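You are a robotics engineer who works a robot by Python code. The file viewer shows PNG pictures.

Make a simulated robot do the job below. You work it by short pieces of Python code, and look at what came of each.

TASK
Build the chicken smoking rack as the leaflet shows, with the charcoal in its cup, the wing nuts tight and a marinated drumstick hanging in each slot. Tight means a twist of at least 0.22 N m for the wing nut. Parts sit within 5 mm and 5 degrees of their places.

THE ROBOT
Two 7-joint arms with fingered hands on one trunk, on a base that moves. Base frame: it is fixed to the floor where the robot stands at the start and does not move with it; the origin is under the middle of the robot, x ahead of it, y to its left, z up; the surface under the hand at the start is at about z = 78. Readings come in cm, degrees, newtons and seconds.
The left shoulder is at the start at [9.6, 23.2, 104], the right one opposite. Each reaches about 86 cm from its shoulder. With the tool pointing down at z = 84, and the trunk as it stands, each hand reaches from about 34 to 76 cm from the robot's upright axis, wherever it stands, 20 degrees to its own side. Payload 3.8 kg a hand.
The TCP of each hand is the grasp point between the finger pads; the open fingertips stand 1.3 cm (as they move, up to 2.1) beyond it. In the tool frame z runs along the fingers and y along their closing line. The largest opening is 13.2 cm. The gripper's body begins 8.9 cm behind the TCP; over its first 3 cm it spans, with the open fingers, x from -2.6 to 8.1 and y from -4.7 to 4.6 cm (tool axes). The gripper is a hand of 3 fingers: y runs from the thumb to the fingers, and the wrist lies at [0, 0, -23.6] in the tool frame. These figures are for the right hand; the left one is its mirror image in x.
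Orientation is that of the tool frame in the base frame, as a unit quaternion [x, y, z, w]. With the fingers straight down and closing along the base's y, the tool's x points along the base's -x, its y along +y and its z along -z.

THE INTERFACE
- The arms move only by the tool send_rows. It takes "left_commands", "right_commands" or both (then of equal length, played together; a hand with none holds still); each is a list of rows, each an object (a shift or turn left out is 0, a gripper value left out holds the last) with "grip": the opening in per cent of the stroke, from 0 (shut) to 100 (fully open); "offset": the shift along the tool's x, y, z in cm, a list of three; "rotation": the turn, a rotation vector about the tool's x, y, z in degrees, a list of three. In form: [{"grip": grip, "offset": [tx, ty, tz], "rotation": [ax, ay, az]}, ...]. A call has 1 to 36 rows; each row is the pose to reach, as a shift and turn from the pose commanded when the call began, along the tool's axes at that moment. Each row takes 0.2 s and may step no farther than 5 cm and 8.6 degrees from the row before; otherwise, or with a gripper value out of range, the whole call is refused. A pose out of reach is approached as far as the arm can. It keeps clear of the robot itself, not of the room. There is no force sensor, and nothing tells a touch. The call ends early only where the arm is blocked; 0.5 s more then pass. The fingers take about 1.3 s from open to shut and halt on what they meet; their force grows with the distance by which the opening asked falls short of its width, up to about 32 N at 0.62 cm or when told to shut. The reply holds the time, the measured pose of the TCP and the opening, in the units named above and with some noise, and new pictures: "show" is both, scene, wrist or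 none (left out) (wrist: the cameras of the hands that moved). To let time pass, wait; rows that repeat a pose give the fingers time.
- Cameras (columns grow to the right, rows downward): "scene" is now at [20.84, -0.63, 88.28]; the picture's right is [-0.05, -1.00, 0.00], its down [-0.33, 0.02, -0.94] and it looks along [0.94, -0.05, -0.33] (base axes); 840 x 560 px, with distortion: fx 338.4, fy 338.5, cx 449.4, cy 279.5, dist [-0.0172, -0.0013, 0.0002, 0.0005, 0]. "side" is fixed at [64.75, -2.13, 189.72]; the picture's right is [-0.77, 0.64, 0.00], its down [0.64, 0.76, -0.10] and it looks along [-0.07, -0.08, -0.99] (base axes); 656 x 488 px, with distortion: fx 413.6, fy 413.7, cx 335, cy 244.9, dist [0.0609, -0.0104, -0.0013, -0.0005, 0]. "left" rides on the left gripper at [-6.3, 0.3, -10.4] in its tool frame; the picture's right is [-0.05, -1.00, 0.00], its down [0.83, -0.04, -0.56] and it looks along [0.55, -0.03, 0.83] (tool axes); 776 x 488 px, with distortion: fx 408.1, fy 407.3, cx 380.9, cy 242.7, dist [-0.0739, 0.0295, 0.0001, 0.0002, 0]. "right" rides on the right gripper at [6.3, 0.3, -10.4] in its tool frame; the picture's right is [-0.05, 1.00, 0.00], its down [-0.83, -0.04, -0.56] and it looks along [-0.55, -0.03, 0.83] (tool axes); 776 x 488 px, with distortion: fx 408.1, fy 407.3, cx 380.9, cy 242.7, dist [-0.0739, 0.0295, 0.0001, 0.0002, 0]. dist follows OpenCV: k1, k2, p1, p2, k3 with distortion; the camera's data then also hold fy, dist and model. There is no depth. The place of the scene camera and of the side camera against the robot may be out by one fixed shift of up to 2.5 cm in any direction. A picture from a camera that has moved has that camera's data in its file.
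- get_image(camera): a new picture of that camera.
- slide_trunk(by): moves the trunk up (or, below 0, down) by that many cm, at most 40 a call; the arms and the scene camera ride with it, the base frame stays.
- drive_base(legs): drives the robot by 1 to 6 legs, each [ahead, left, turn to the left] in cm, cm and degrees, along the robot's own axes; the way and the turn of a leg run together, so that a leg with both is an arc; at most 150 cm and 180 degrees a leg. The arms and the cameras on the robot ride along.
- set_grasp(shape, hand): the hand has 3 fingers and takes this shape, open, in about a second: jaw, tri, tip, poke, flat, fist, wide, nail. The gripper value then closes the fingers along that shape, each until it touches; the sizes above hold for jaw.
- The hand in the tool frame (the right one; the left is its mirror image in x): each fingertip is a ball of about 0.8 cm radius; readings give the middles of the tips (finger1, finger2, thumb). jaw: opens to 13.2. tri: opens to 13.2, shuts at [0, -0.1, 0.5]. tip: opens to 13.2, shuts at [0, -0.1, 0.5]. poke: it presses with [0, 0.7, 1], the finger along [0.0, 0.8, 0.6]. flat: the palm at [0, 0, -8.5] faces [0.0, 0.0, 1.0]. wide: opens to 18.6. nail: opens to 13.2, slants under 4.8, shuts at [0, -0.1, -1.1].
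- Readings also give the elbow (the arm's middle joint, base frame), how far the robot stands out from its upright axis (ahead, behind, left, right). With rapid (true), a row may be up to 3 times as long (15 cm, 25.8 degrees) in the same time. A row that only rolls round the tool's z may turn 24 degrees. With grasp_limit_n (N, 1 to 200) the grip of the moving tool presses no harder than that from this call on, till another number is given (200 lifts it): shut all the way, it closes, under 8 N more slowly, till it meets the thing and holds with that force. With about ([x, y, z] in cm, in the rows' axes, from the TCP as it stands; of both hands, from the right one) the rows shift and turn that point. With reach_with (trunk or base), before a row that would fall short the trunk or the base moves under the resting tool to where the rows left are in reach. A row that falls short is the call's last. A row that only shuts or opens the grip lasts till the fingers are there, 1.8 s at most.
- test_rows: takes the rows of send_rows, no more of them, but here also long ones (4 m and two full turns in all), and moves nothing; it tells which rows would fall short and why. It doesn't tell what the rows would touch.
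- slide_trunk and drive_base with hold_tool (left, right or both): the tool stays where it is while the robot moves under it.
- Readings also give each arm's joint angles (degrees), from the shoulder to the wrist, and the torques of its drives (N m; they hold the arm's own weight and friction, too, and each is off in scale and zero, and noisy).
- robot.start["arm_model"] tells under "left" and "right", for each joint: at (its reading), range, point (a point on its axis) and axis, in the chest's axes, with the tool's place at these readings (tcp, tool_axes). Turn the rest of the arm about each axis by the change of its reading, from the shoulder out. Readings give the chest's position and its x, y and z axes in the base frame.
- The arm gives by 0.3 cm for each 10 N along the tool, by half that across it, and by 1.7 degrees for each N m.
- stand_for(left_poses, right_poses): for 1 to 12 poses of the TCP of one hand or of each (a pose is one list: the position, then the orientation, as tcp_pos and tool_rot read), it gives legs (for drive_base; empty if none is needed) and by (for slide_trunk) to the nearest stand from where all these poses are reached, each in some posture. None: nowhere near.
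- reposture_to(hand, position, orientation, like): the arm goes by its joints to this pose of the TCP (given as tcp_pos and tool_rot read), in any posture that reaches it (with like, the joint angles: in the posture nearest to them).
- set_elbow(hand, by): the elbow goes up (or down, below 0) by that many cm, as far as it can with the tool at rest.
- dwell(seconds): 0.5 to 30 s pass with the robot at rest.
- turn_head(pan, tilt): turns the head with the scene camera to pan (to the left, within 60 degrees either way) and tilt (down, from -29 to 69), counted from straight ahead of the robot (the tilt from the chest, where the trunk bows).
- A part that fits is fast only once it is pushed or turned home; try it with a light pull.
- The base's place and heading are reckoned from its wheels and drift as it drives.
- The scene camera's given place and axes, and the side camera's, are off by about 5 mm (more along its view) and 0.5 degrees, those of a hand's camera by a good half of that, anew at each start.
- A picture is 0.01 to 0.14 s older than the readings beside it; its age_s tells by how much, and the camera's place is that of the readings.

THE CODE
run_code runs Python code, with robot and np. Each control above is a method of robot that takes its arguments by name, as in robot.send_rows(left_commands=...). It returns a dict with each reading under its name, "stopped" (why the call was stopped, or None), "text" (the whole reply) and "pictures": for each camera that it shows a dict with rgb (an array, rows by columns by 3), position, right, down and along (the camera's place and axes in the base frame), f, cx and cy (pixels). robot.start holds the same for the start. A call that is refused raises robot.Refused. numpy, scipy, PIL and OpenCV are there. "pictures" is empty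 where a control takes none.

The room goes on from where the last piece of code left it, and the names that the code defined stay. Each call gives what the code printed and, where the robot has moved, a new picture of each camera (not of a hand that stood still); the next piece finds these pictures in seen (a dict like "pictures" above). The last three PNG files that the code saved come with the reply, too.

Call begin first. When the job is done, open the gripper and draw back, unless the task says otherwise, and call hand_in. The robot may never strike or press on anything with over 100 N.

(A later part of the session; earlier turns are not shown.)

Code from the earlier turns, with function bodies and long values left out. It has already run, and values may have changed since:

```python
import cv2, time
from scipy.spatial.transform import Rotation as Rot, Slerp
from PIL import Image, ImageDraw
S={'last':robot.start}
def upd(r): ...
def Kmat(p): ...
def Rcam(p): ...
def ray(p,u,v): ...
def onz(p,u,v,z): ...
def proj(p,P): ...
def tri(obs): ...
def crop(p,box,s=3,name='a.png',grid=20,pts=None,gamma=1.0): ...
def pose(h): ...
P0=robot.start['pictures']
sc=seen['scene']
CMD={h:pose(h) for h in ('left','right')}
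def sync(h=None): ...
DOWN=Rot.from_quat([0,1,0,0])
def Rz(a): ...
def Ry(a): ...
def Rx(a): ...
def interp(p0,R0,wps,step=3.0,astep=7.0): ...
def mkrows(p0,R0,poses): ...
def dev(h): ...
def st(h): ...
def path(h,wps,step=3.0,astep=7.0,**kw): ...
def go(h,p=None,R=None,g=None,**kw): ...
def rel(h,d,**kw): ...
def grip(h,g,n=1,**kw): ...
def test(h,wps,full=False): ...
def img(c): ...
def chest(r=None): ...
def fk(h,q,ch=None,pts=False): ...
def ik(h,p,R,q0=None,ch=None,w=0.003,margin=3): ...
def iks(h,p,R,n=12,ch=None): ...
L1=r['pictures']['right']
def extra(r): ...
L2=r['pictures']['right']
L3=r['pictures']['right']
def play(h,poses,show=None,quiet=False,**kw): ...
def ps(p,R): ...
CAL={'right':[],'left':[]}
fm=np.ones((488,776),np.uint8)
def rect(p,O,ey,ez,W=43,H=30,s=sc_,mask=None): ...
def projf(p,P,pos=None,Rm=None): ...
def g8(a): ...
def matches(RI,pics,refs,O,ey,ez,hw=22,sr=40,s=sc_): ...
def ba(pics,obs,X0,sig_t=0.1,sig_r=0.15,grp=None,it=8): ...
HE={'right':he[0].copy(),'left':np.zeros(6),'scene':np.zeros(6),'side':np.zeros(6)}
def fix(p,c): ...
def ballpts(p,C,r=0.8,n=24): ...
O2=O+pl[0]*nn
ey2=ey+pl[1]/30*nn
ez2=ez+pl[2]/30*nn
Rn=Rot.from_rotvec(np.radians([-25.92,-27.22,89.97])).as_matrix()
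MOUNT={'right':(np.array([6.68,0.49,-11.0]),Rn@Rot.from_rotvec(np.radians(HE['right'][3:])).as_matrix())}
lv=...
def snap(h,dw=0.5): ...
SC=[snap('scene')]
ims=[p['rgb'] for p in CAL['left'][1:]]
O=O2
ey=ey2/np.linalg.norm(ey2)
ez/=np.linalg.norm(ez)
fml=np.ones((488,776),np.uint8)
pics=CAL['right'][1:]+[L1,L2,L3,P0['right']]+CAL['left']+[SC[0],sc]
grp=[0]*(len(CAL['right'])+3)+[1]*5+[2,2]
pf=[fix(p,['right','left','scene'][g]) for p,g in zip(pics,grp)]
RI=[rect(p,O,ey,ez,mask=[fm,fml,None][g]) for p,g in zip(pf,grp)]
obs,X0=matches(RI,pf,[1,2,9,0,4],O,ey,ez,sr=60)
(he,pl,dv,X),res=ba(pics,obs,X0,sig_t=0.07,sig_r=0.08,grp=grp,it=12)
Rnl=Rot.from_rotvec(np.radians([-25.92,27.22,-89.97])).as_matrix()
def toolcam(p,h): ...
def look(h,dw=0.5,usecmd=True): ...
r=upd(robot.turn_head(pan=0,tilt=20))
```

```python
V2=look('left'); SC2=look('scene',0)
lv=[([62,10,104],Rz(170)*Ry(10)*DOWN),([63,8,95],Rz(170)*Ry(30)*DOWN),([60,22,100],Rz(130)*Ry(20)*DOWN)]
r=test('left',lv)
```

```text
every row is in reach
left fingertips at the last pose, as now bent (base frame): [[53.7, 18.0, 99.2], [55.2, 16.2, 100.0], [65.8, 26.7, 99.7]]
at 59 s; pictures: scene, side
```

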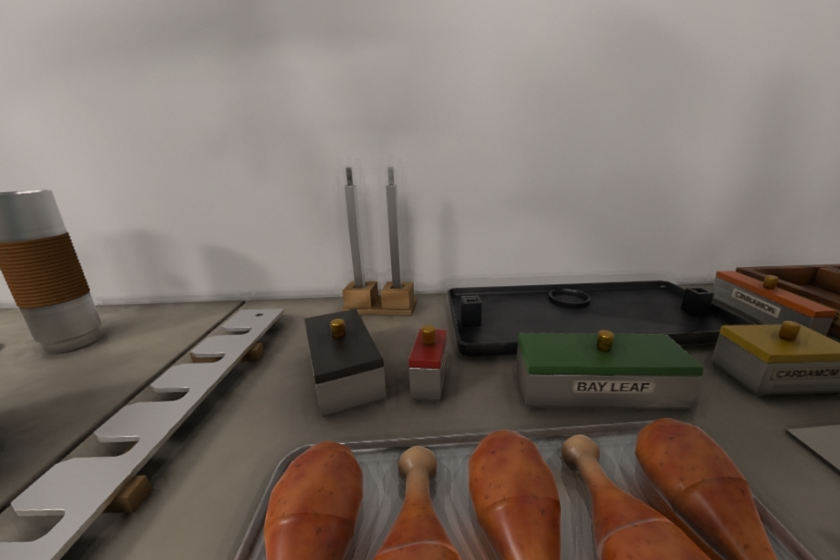

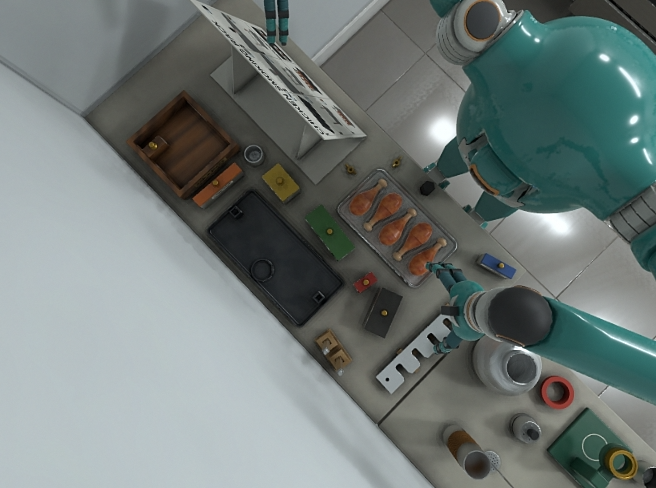

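```python
VV=[]
for i,v in enumerate(lv):
    go('left',*v); VV.append(look('left'))
for p,n in zip(VV,'abc'): crop(p,(170,0,610,440),2.6,n+'.png')
```

```text
[60.5] left p=[ 62.08   9.94 104.18] dev=[ 0.08 -0.06  0.18] drot=[ 0.05 -0.14  0.1 ] w=13.21 q=[142.0, 55.5, -108.6, 94.2, -63.8, 70.6, 139.2] stop=None 
[62.5] left p=[63.11  7.91 94.97] dev=[ 0.11 -0.09 -0.03] drot=[ 0.03 -0.25  0.04] w=13.21 q=[125.3, 57.8, -100.5, 114.3, -107.6, 60.9, 171.2] stop=None 
[64.7] left p=[ 60.05  21.92 100.09] dev=[ 0.05 -0.08  0.09] drot=[-0.3  -0.2  -0.01] w=13.21 q=[121.6, 84.2, -94.9, 109.0, -71.1, 62.5, 87.3] stop=None
at 65 s; pictures: scene, left, side, a.png, b.png, c.png
```

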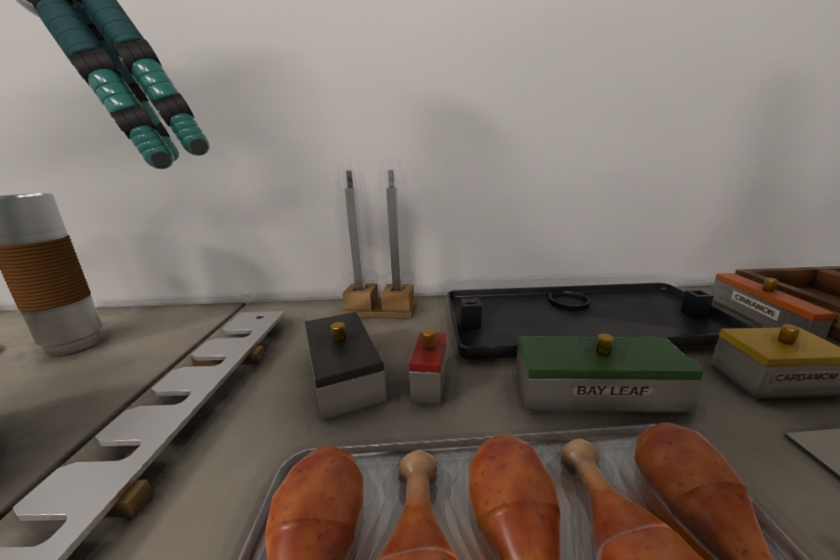

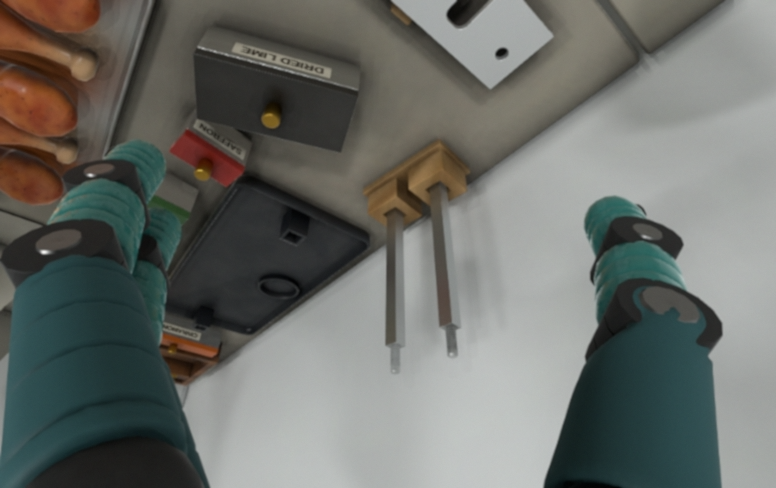

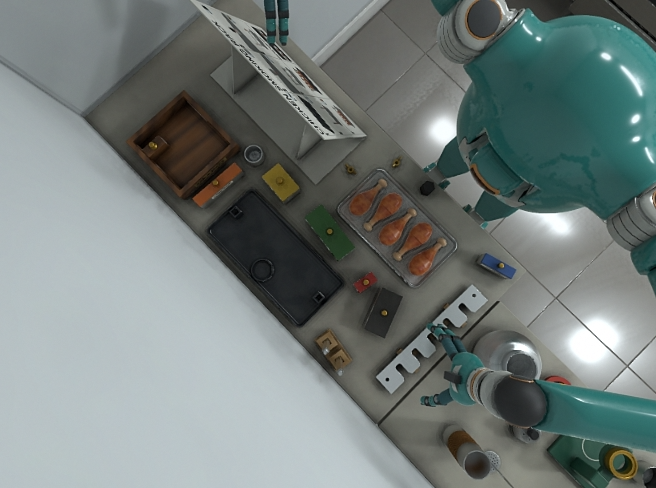

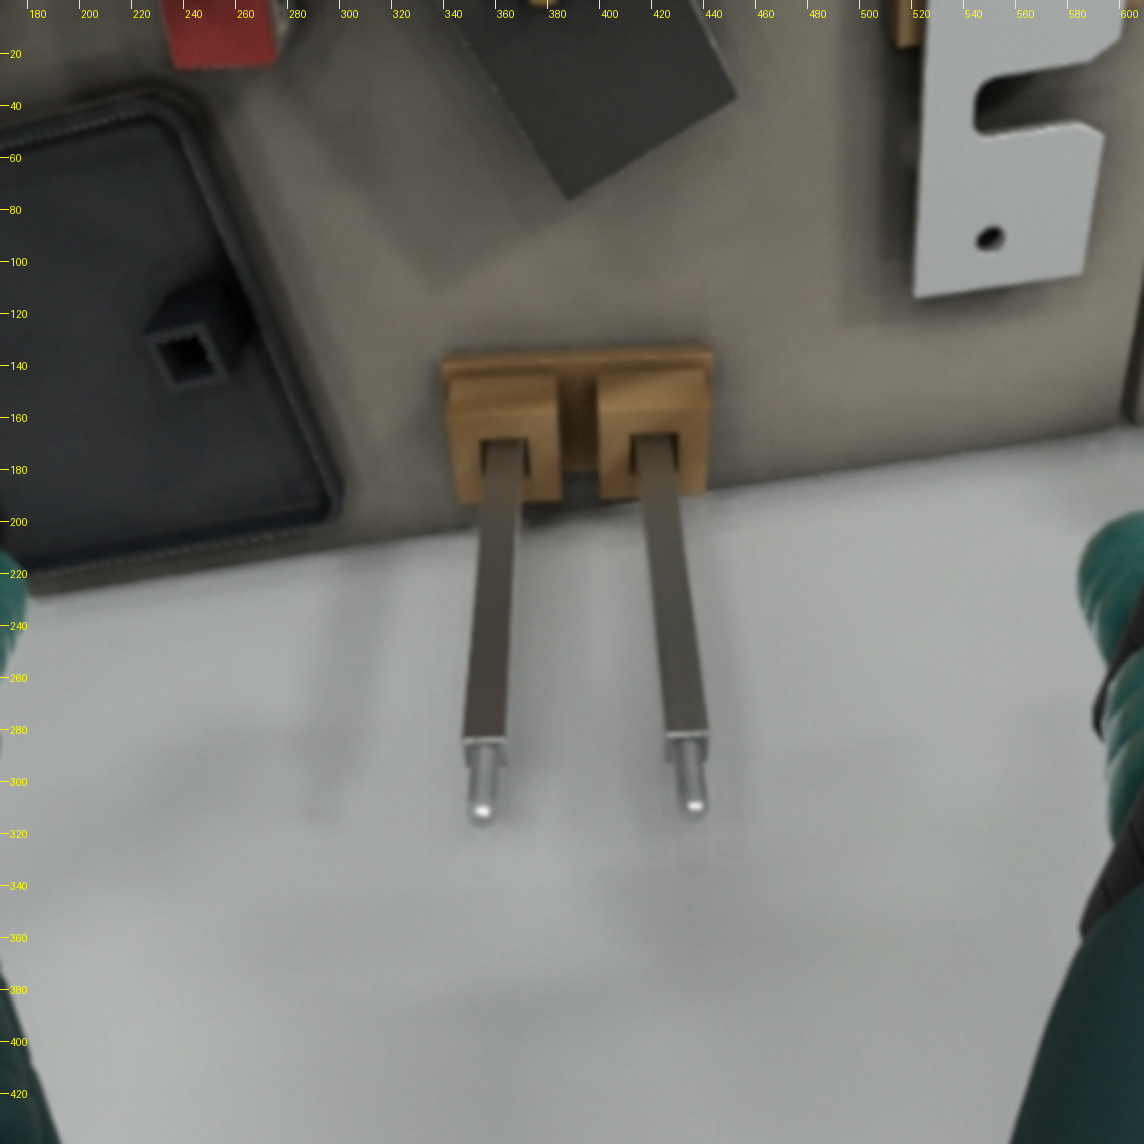

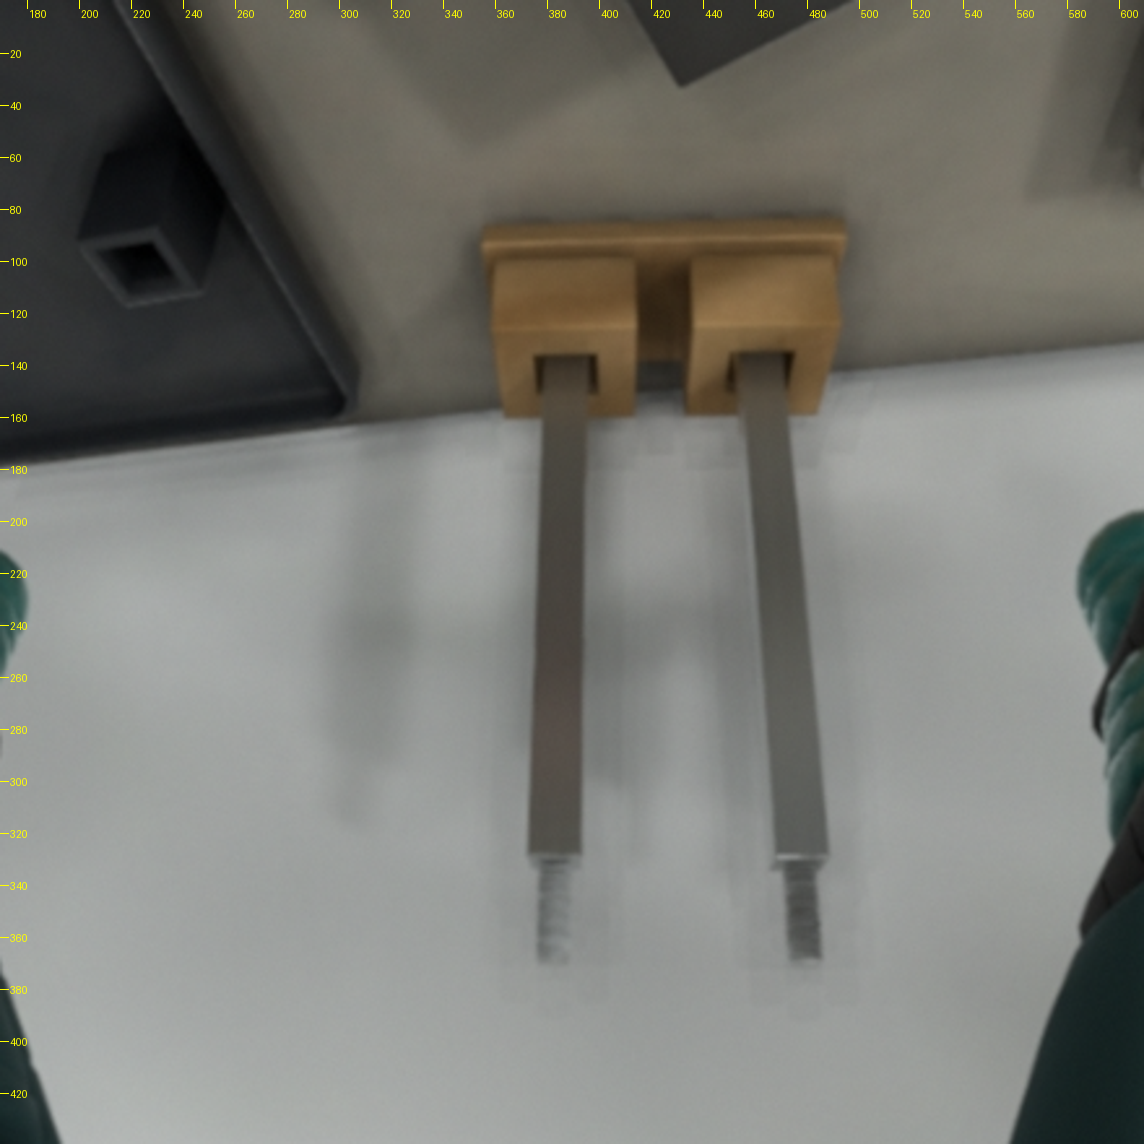

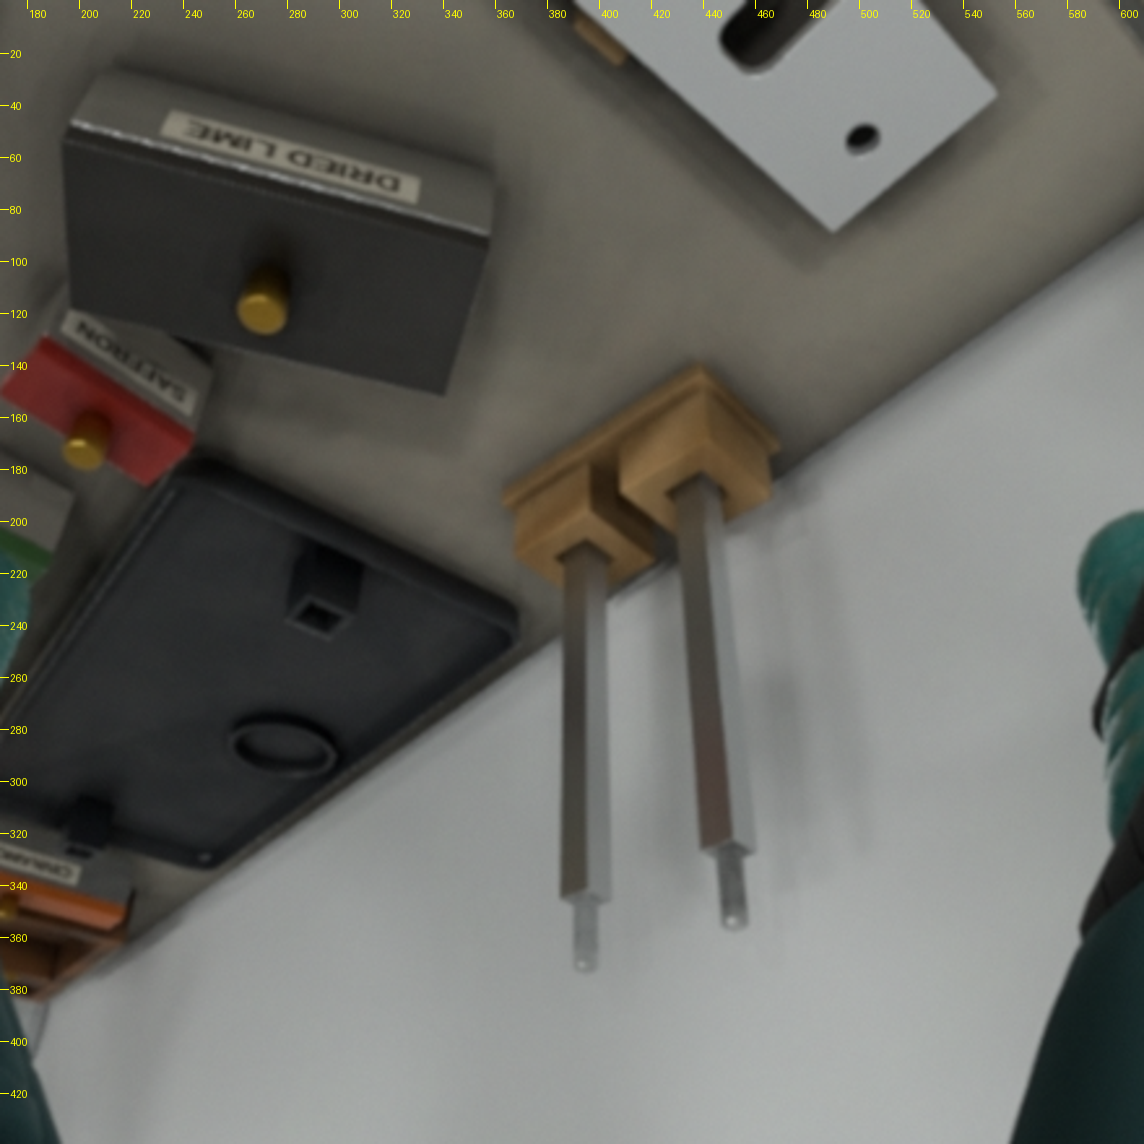

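```python
def C2(box,s): return lambda X,Y:(box[0]+X/s-.5,box[1]+Y/s-.5)
c=C2((170,0),2.6); a_,b_,c_=VV
def T3(*xy): return tri([(p,*c(*q)) for p,q in zip(VV,xy) if q is not None])
for n,xy in dict(A1=[(463,738),(528,856),(560,895)],A2=[(506,737),(581,855),(588,890)],B1=[(666,732),(775,856),(699,848)],B2=[(708,731),(828,855),(729,839)],
  At=[(482,814),(553,962),(585,964)],Bt=[(695,806),(805,957),(734,920)],sock=[(188,355),(142,266),(316,618)],
  s1=[(146,332),(79,239),(288,620)],s2=[(207,322),(156,227),(313,596)],s3=[(231,376),(203,293),(346,615)],s4=[(170,388),(130,306),(322,638)],
  pc1=[(915,297),None,(833,232)],pc2=[(1083,274),None,(997,94)],ph=[(990,238),None,(863,139)],
  hA1=[(480,440),(534,355),(553,558)],hA2=[(528,437),(597,354),(588,540)],hB1=[(631,434),(731,352),(667,491)],hB2=[(678,432),(795,351),(703,473)],
  hb1=[(443,357),(485,227),(504,492)],hb2=[(711,345),(844,219),(698,365)],lime=[(570,199),(683,87),(444,395)]).items(): print(n,*T3(*xy))
```

```text
A1 [75.26  5.87 95.15] [0.03, 0.12, 0.09]
A2 [75.34  7.02 95.19] [0.06, 0.05, 0.04]
B1 [75.61 11.27 95.15] [0.03, 0.08, 0.05]
B2 [75.61 12.39 95.21] [0.01, 0.02, 0.01]
At [75.78  6.42 97.35] [0.05, 0.13, 0.09]
Bt [76.2  11.83 97.25] [0.06, 0.08, 0.04]
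sock [70.05 -3.6  81.72] [0.05, 0.02, 0.05]
s1 [69.32 -4.93 81.39] [0.16, 0.08, 0.19]
s2 [69.21 -2.77 81.4 ] [0.16, 0.12, 0.17]
s3 [70.77 -2.24 82.04] [0.03, 0.04, 0.07]
s4 [71.03 -4.47 81.94] [0.07, 0.09, 0.08]
pc1 [71.84 21.14 79.73] [0.04, 0.04]
pc2 [71.49 26.73 79.83] [0.01, 0.01]
ph [70.02 23.44 79.68] [0.07, 0.07]
hA1 [74.96  5.57 81.21] [0.04, 0.03, 0.03]
hA2 [75.09  7.32 81.23] [0.09, 0.03, 0.1]
hB1 [75.51 11.03 81.03] [0.08, 0.06, 0.04]
hB2 [75.47 12.73 81.26] [0.08, 0.02, 0.1]
hb1 [73.35  4.27 77.8 ] [0.06, 0.01, 0.06]
hb2 [73.83 14.23 78.1 ] [0.05, 0.05, 0.08]
lime [66.27  9.83 82.12] [0.07, 0.03, 0.04]
at 65 s; pictures: none, as the robot has not moved
```

```python
TZ=77.8
path('left',[([50,22,110],Rz(130)*Ry(15)*DOWN)])
path('right',[([48,-28,115],Rz(-10)*Ry(-10)*DOWN)])
print('wall y', onz(fix(CAL['right'][7],'right'),303,447,TZ))
r=upd(robot.drive_base(legs=[[0,-14,0]])); sync(); print(r['robot x, y, heading'],r['stopped'],extra(r))
r=upd(robot.drive_base(legs=[[4,0,0]])); sync(); print(r['robot x, y, heading'],r['stopped'],extra(r))
```

```text
[66.6] left p=[ 50.03  21.84 110.19] dev=[ 0.03 -0.16  0.19] drot=[ 0.19 -0.17  0.06] w=13.21 q=[134.5, 92.0, -86.6, 120.3, -62.1, 82.0, 97.6] stop=None 
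[68.8] right p=[ 48.09 -27.89 114.99] dev=[ 0.09  0.11 -0.01] drot=[-0.24  0.35 -0.04] w=13.2 q=[116.3, 88.9, -51.7, 115.7, 113.9, -111.0, -19.9] stop=None 
wall y [ 32.41 -87.    77.8 ]
[7.9, -13.89, -0.2] None {}
[11.84, -14.01, -0.1] None {}
at 73 s; pictures: scene, right, left, side
```

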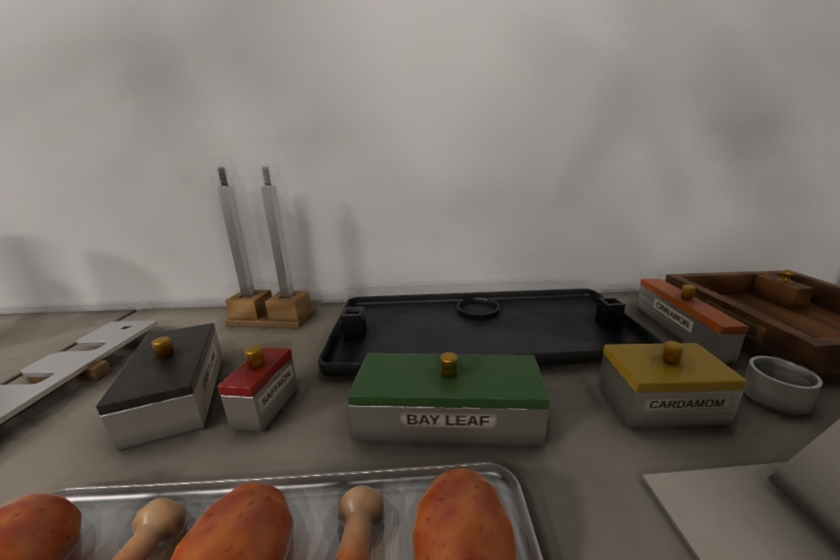

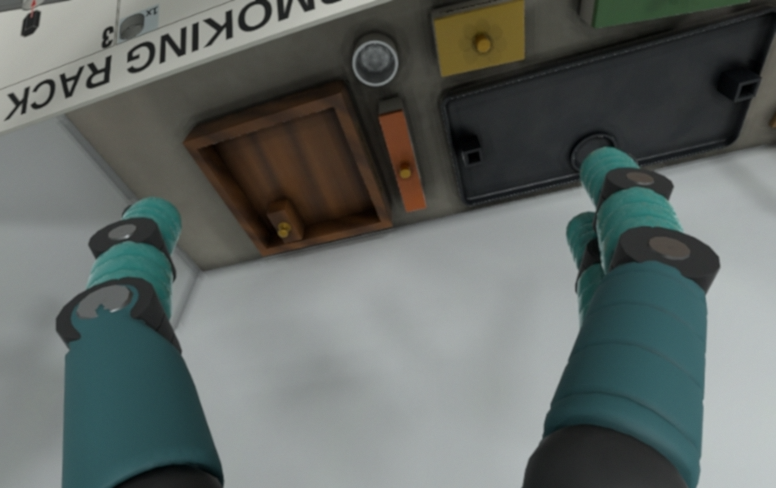

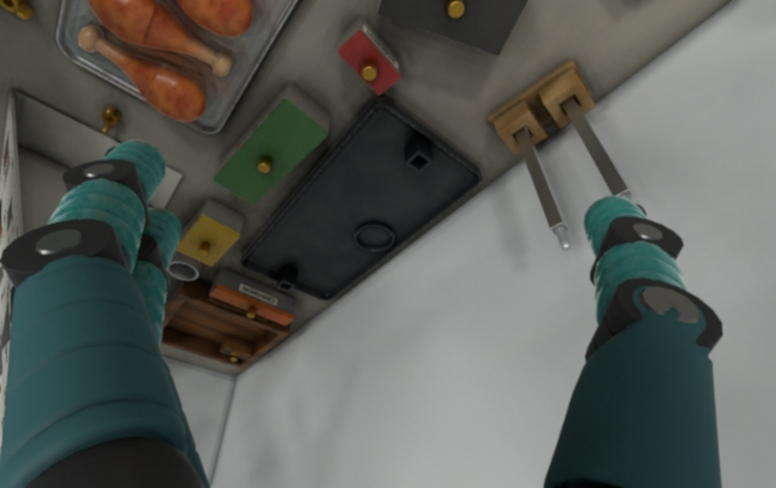

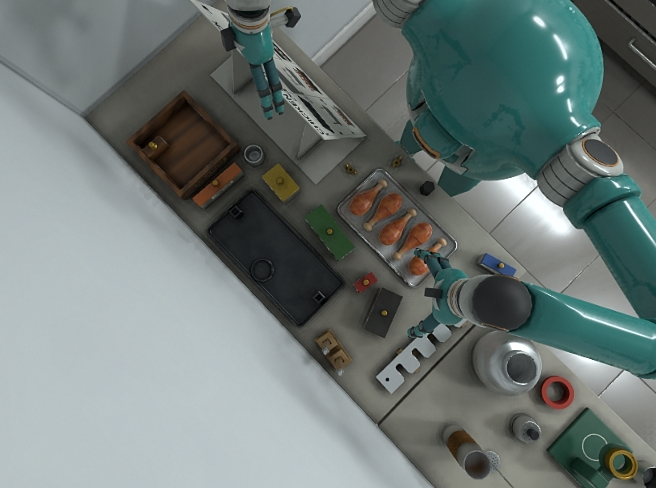

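```python
def armpts(h,q=None):
    P,R,Ps=fk(h,q if q is not None else S['last'][h+'_joint angles'],pts=True); return Ps[1],Ps[3],Ps[5]
def leafclear(h,q=None):
    sh,el,wr=armpts(h,q); A=np.array([46.4,-27.2,105.2]);B=np.array([49.3,-68.1,105.2])
    E=A+(B-A)*np.linspace(0,1,40)[:,None]
    t=np.linspace(0,1,30)[:,None]
    d1=(np.linalg.norm((wr+(el-wr)*t)[:,None]-E,axis=2)-(3.6+1.6*t)).min()
    d2=(np.linalg.norm((sh+(el-sh)*t)[:,None]-E,axis=2)-6).min()
    return round(d1,1),round(d2,1)
R1=look('right'); SC3=look('scene',0); LL1=look('left',0)
print(pose('right')[0],S['last']['right_elbow'],leafclear('right'))
rv=[([66,-40,104],Rz(0)*Ry(-3)*DOWN),([70,-22,97],Ry(-12)*DOWN),([70,-20,88],Ry(-18)*DOWN)]
test('right',rv)
q=S['last']['right_joint angles']
for v in rv:
    q,e=ik('right',*v,q); print(q,e,leafclear('right',q),armpts('right',q)[1])
```

```text
[ 52.13 -41.85 114.94] [34.15, -63.87, 124.58] (np.float64(19.3), np.float64(18.4))
every row is in reach
right fingertips at the last pose, as now bent (base frame): [[69.1, -12.6, 87.2], [71.3, -12.6, 87.9], [70.2, -27.5, 87.6]]
[ 106.59   71.39  -62.09   90.91   98.53 -102.02  -44.54] 0.0016621543936582194 (np.float64(10.6), np.float64(9.8)) [ 42.69 -58.62 119.82]
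[107.72  47.21 -67.76  88.01  83.78 -91.4  -25.98] 0.0009889264783422705 (np.float64(6.3), np.float64(5.0)) [ 49.83 -47.46 116.48]
[100.12  44.14 -72.75  93.45  70.29 -82.2  -17.85] 0.0009060740466199844 (np.float64(1.7), np.float64(0.6)) [ 50.07 -47.08 111.68]
at 73 s; pictures: scene, side
```

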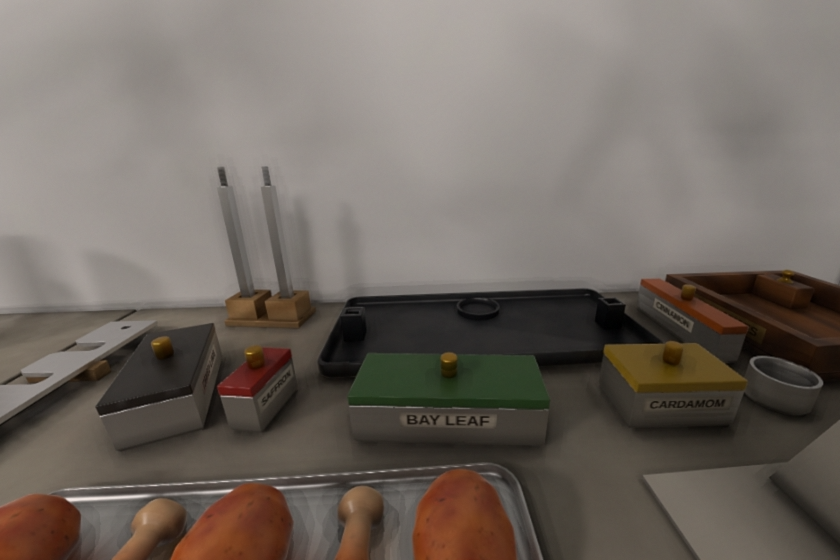

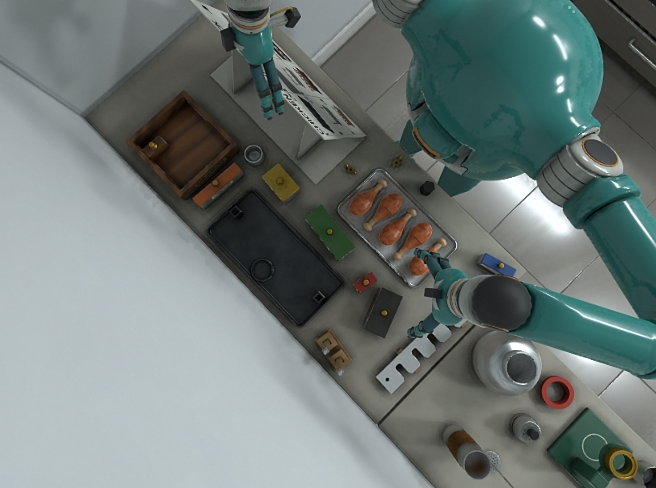

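```python
def leafclear(h,q=None):
    sh,el,wr=armpts(h,q); A=np.array([46.4,-27.2,105.2]);B=np.array([49.3,-68.1,105.2])
    E=A+(B-A)*np.linspace(0,1,40)[:,None]
    t=np.linspace(0,1,30)[:,None]
    d1=(np.linalg.norm((wr+(el-wr)*t)[:,None]-E,axis=2)-(3.6+1.6*t)).min()
    d2=(np.linalg.norm((sh+(el-sh)*t)[:,None]-E,axis=2)-6).min()
    return round(float(min(d1,d2)),1)
def st(h):
    r=S['last']; p,R=pose(h); d=dev(h)
    print(f"[{r['time_s']}] {h} p={p} dev={d[0]} drot={d[1]} w={r[h+'_grip_width']} q={r[h+'_joint angles']} el={r[h+'_elbow']} lc={leafclear(h)} {r['stopped'] or ''} {extra(r) or ''}")
def elbow(h,by):
    r=upd(robot.set_elbow(hand=h,by=by)); st(h); return r
go('right',[62,-41,107],Ry(-8)*DOWN)
elbow('right',10)
go('right',[64,-41,100],Ry(-3)*DOWN)
R2=look('right')
```

```text
[74.6] right p=[ 62.12 -41.11 107.06] dev=[ 0.12 -0.11  0.06] drot=[ 0.24 -0.26 -0.1 ] w=13.2 q=[105.4, 79.3, -56.1, 103.3, 100.0, -102.0, -39.3] el=[39.0, -61.54, 120.58] lc=12.2  
[76.5] right p=[ 62.31 -41.15 106.99] dev=[ 0.31 -0.15 -0.01] drot=[ 0.11 -0.15  0.01] w=13.2 q=[145.4, 81.6, -110.5, 103.3, 113.3, -81.4, -45.6] el=[35.34, -60.03, 130.51] lc=20.8  
[77.6] right p=[ 64.13 -41.06  99.78] dev=[ 0.13 -0.06 -0.22] drot=[-0.11 -0.09 -0.  ] w=13.2 q=[136.4, 76.3, -112.6, 98.7, 113.3, -75.6, -48.3] el=[39.15, -58.61, 128.55] lc=16.6
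at 78 s; pictures: scene, right, side
```

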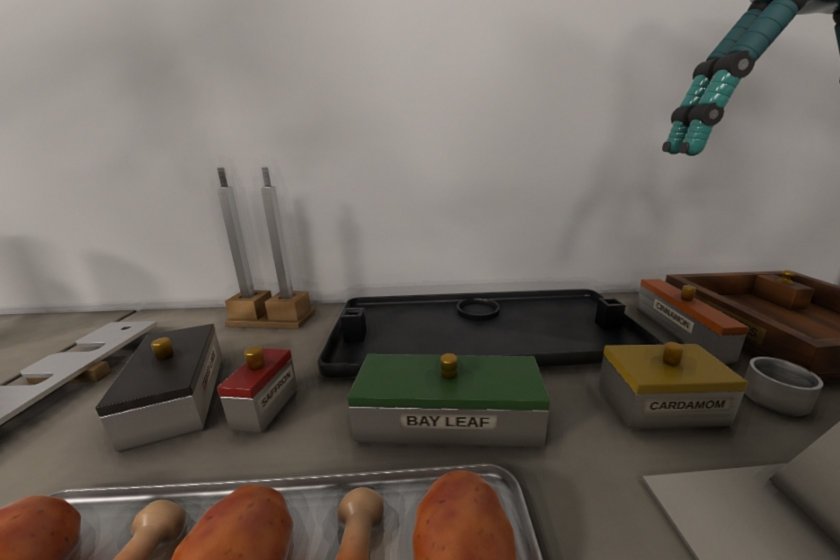

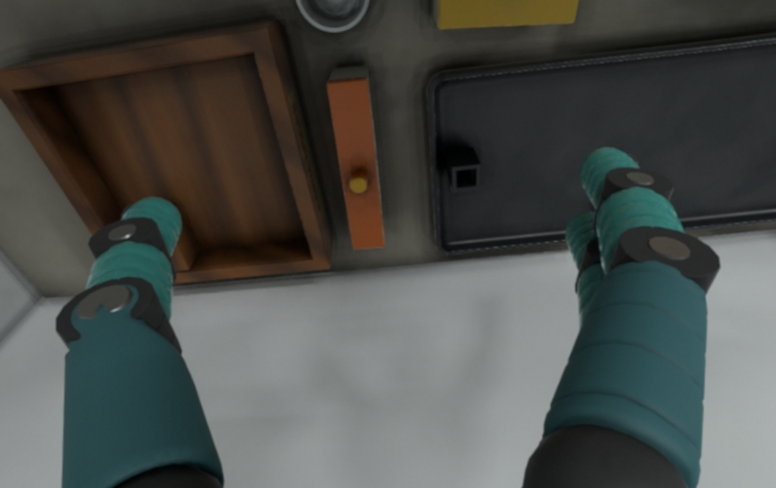

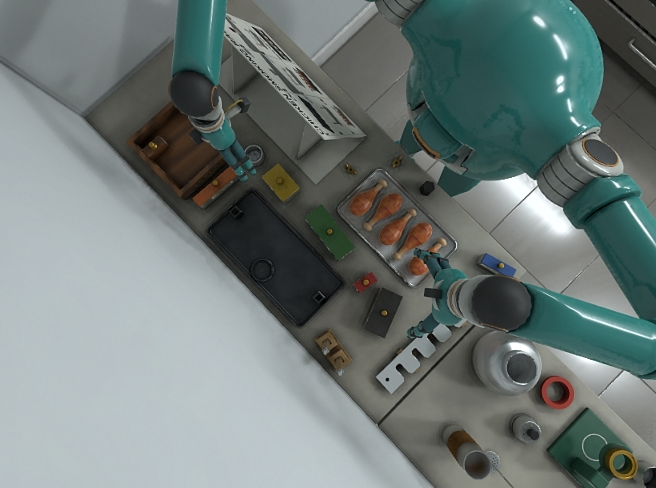

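```python
def ggo(h,p,R=None,g=None,seg=3,minc=3.0,step=3.0,astep=7.0,**kw):
    ps_=interp(*CMD[h],[(p,R,g)],step,astep)
    while ps_:
        ch,ps_=ps_[:seg],ps_[seg:]
        q,e=ik(h,ch[-1][0],ch[-1][1],margin=0.5); lc=leafclear(h,q)
        if lc<minc: st(h); raise RuntimeError(f'predicted leaflet clearance {lc} at {ch[-1][0]} e={e}')
        r=play(h,ch,quiet=True,**kw)
    st(h); return r
ggo('right',[70,-24,98],Ry(-8)*DOWN); R3=look('right')
ggo('right',[73,-18,88],Ry(-12)*DOWN); R4=look('right')
crop(R3,(380,60,600,240),5,'a.png',10,gamma=.6); crop(R4,(260,80,500,290),5,'b.png',10,gamma=.6)
```

```text
[80.8] right p=[ 70.02 -23.97  98.02] dev=[0.02 0.03 0.02] drot=[-0.1  -0.02 -0.24] w=13.2 q=[134.5, 49.0, -109.4, 84.3, 114.2, -69.0, -35.2] el=[46.85, -45.16, 128.37] lc=14.8  
[83.2] right p=[ 73.05 -17.83  87.92] dev=[ 0.05  0.17 -0.08] drot=[-0.1   0.18 -0.13] w=13.2 q=[125.7, 35.2, -111.6, 75.3, 107.0, -58.6, -29.0] el=[50.44, -39.24, 122.31] lc=9.8
at 84 s; pictures: scene, right, side, a.png, b.png
```

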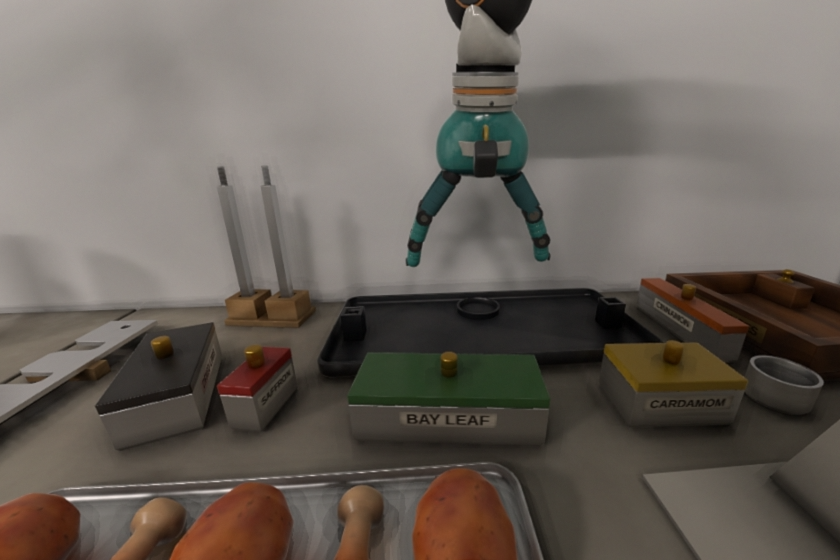

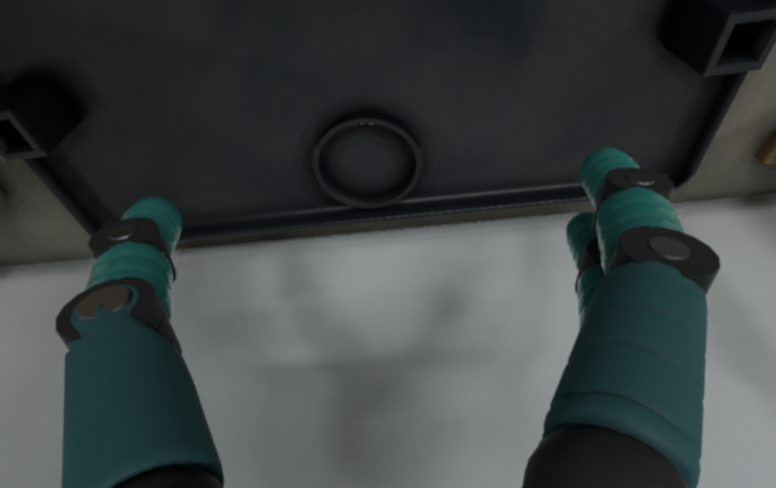

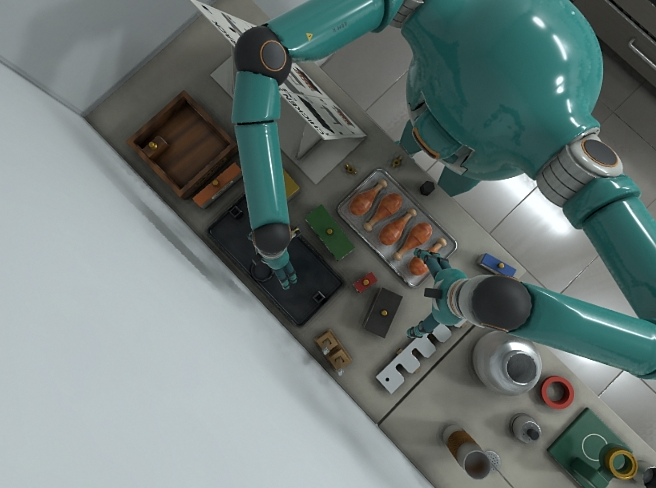

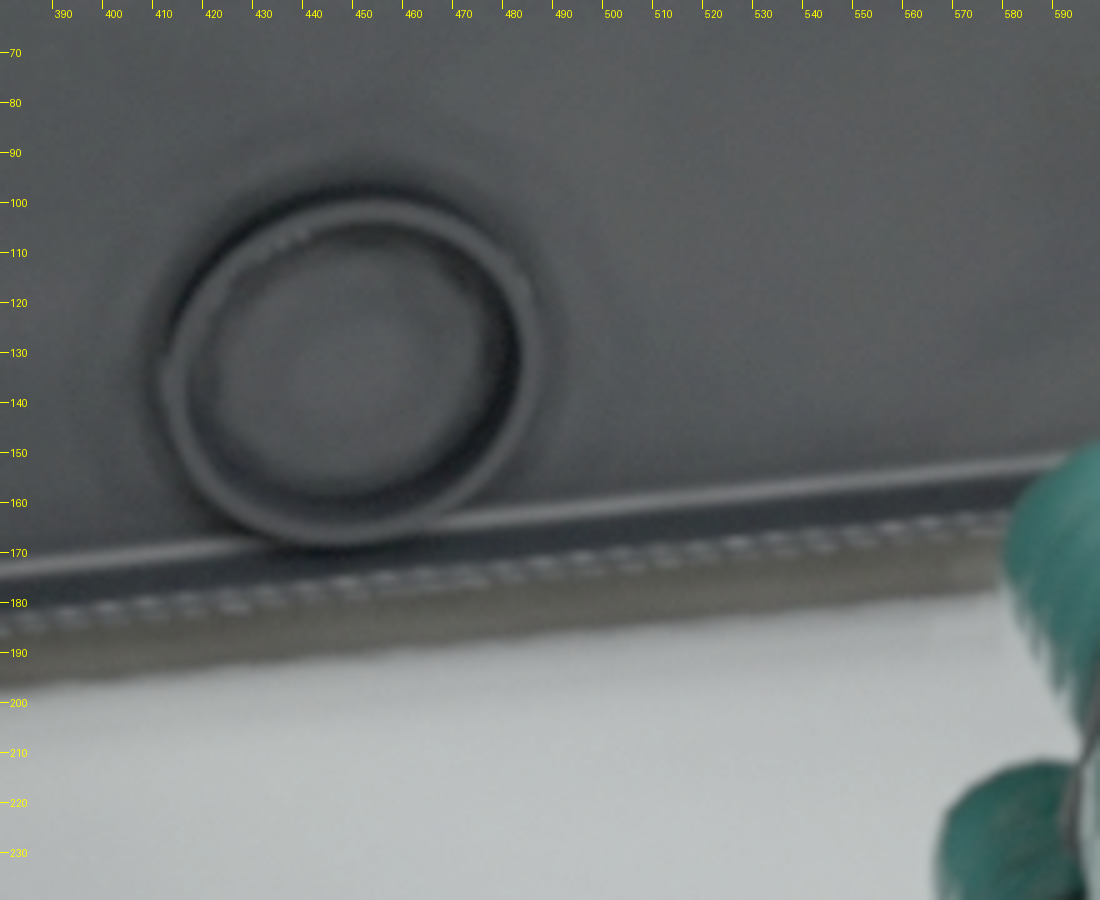

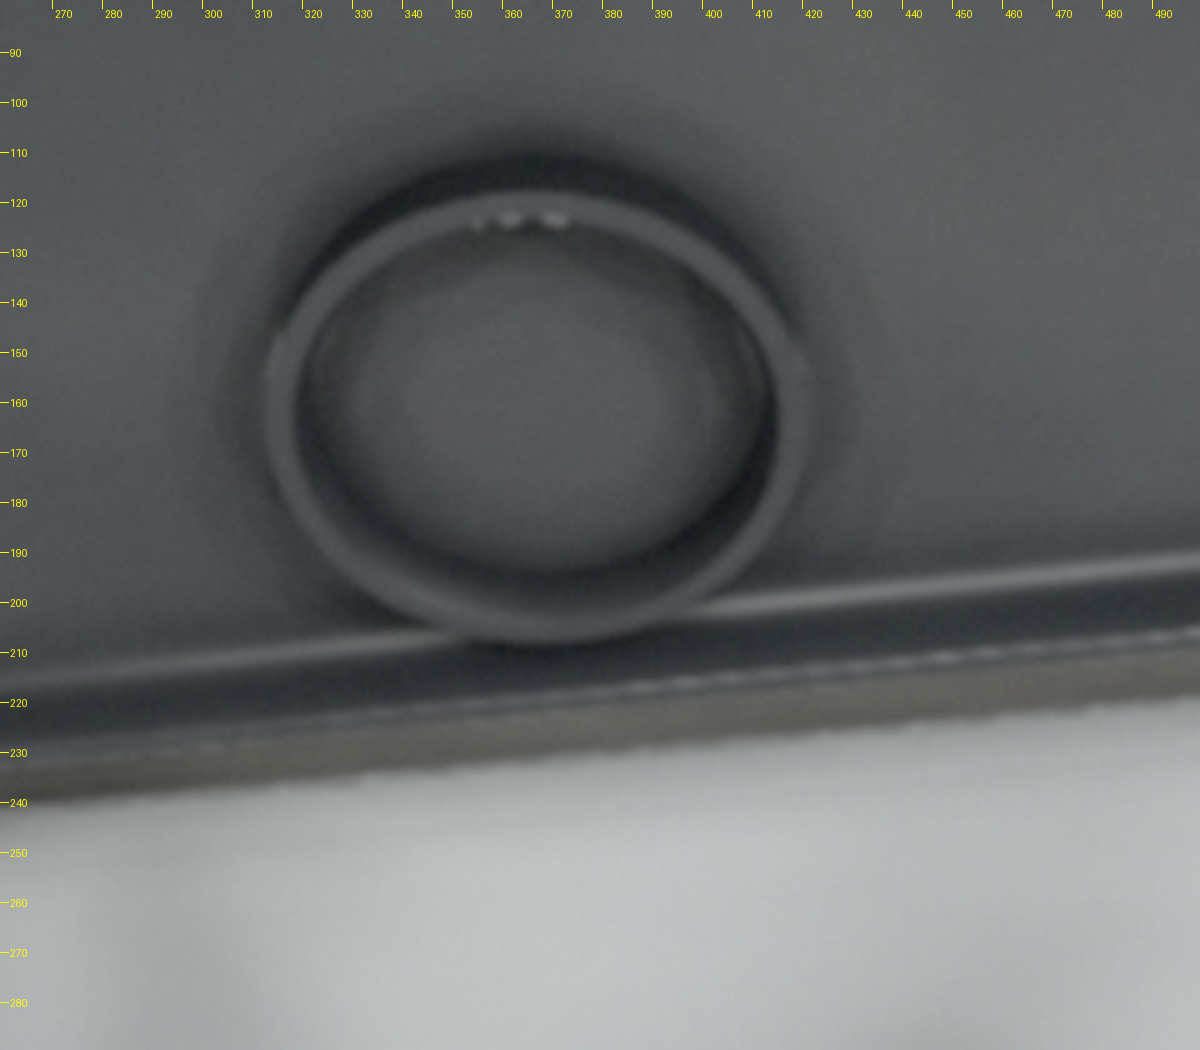

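```python
from scipy.optimize import minimize
from scipy.ndimage import map_coordinates
def gray(p,s=0.6,gam=0.6):
    return cv2.GaussianBlur(((cv2.cvtColor(p['rgb'],cv2.COLOR_RGB2GRAY)/255.)**gam).astype(np.float32),(0,0),s)
def samp(G,uv): return map_coordinates(G,[uv[:,1],uv[:,0]],order=1,mode='nearest')
def circ(c,r,n=72,R=None):
    t=np.linspace(0,2*np.pi,n,endpoint=False); P=r*np.c_[np.cos(t),np.sin(t),0*t]
    return np.array(c)+(P if R is None else R.apply(P))
def fitridge(ps_,x0,d=0.25,fixz=False,fixr=False):
    x0=np.array(x0,float); free=[0,1]+([] if fixz else [2])+([] if fixr else [3]); x=x0.copy()
    for s,dd in ((2.5,2*d),(1.2,1.3*d),(0.5,d)):
        Gs=[gray(p,s) for p in ps_]
        def f(y):
            z=x.copy(); z[free]=y
            return -sum((samp(G,projf(p,circ(z[:3],z[3])))-.5*samp(G,projf(p,circ(z[:3],z[3]-dd)))-.5*samp(G,projf(p,circ(z[:3],z[3]+dd)))).mean() for G,p in zip(Gs,ps_))
        y0=x[free]; o=minimize(f,y0,method='Nelder-Mead',options=dict(initial_simplex=np.vstack([y0,y0+0.15*np.eye(len(y0))]),xatol=2e-3,fatol=1e-6)); x[free]=o.x
    return x
c0,_=tri([(R3,449.5,134),(R4,367,162),(LL1,374,237),(SC3,478,305)]); print(c0,_)
RING=fitridge([R3,R4,LL1,SC3],[*c0,2.5]); print(RING)
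for p in (R3,R4,LL1,SC3): print(fitridge([p],RING,fixz=True))
ggo('right',[68,-26,97],Ry(-5)*DOWN); ggo('right',[60,-42,97],DOWN); R5=look('right')
c0,_=tri([(R1,375,61),(SC3,784,372),(LL1,182,270)]); print(c0,_)
CUP=fitridge([R1,R5,SC3],[*c0,2.1]); print(CUP)
u,v=proj(R5,CUP[:3]); crop(R5,(u-90,max(0,v-90),u+90,v+90),5,'a.png',10,projf(R5,circ(CUP[:3],CUP[3],24)))
crop(SC3,(720,330,840,430),8,'b.png',10,np.vstack([projf(SC3,circ(CUP[:3],CUP[3],24)),projf(SC3,circ([*CUP[:2],TZ],CUP[3],24))]))
```

```text
[ 77.03 -18.45  78.99] [0.23, 0.13, 0.08, 0.41]
[ 77.1  -18.62  79.21   2.77]
[ 77.07 -18.65  79.21   2.77]
[ 77.13 -18.58  79.21   2.78]
[ 77.03 -18.58  79.21   2.75]
[ 76.53 -17.94  79.21   2.71]
[85.6] right p=[ 68.04 -25.91  96.94] dev=[ 0.04  0.09 -0.06] drot=[ 0.23 -0.04  0.01] w=13.2 q=[132.6, 52.2, -109.6, 88.1, 114.8, -68.9, -35.9] el=[46.3, -47.72, 128.1] lc=15.3  
[87.6] right p=[ 60.11 -41.97  96.84] dev=[ 0.11  0.03 -0.16] drot=[ 0.11 -0.23  0.11] w=13.2 q=[136.7, 80.6, -115.6, 106.9, 112.2, -73.7, -45.9] el=[37.4, -60.23, 127.67] lc=14.1  
[ 59.24 -43.61  80.48] [0.09, 0.27, 0.24]
[ 59.44 -43.77  80.25   2.3 ]
at 88 s; pictures: scene, right, side, a.png, b.png
```

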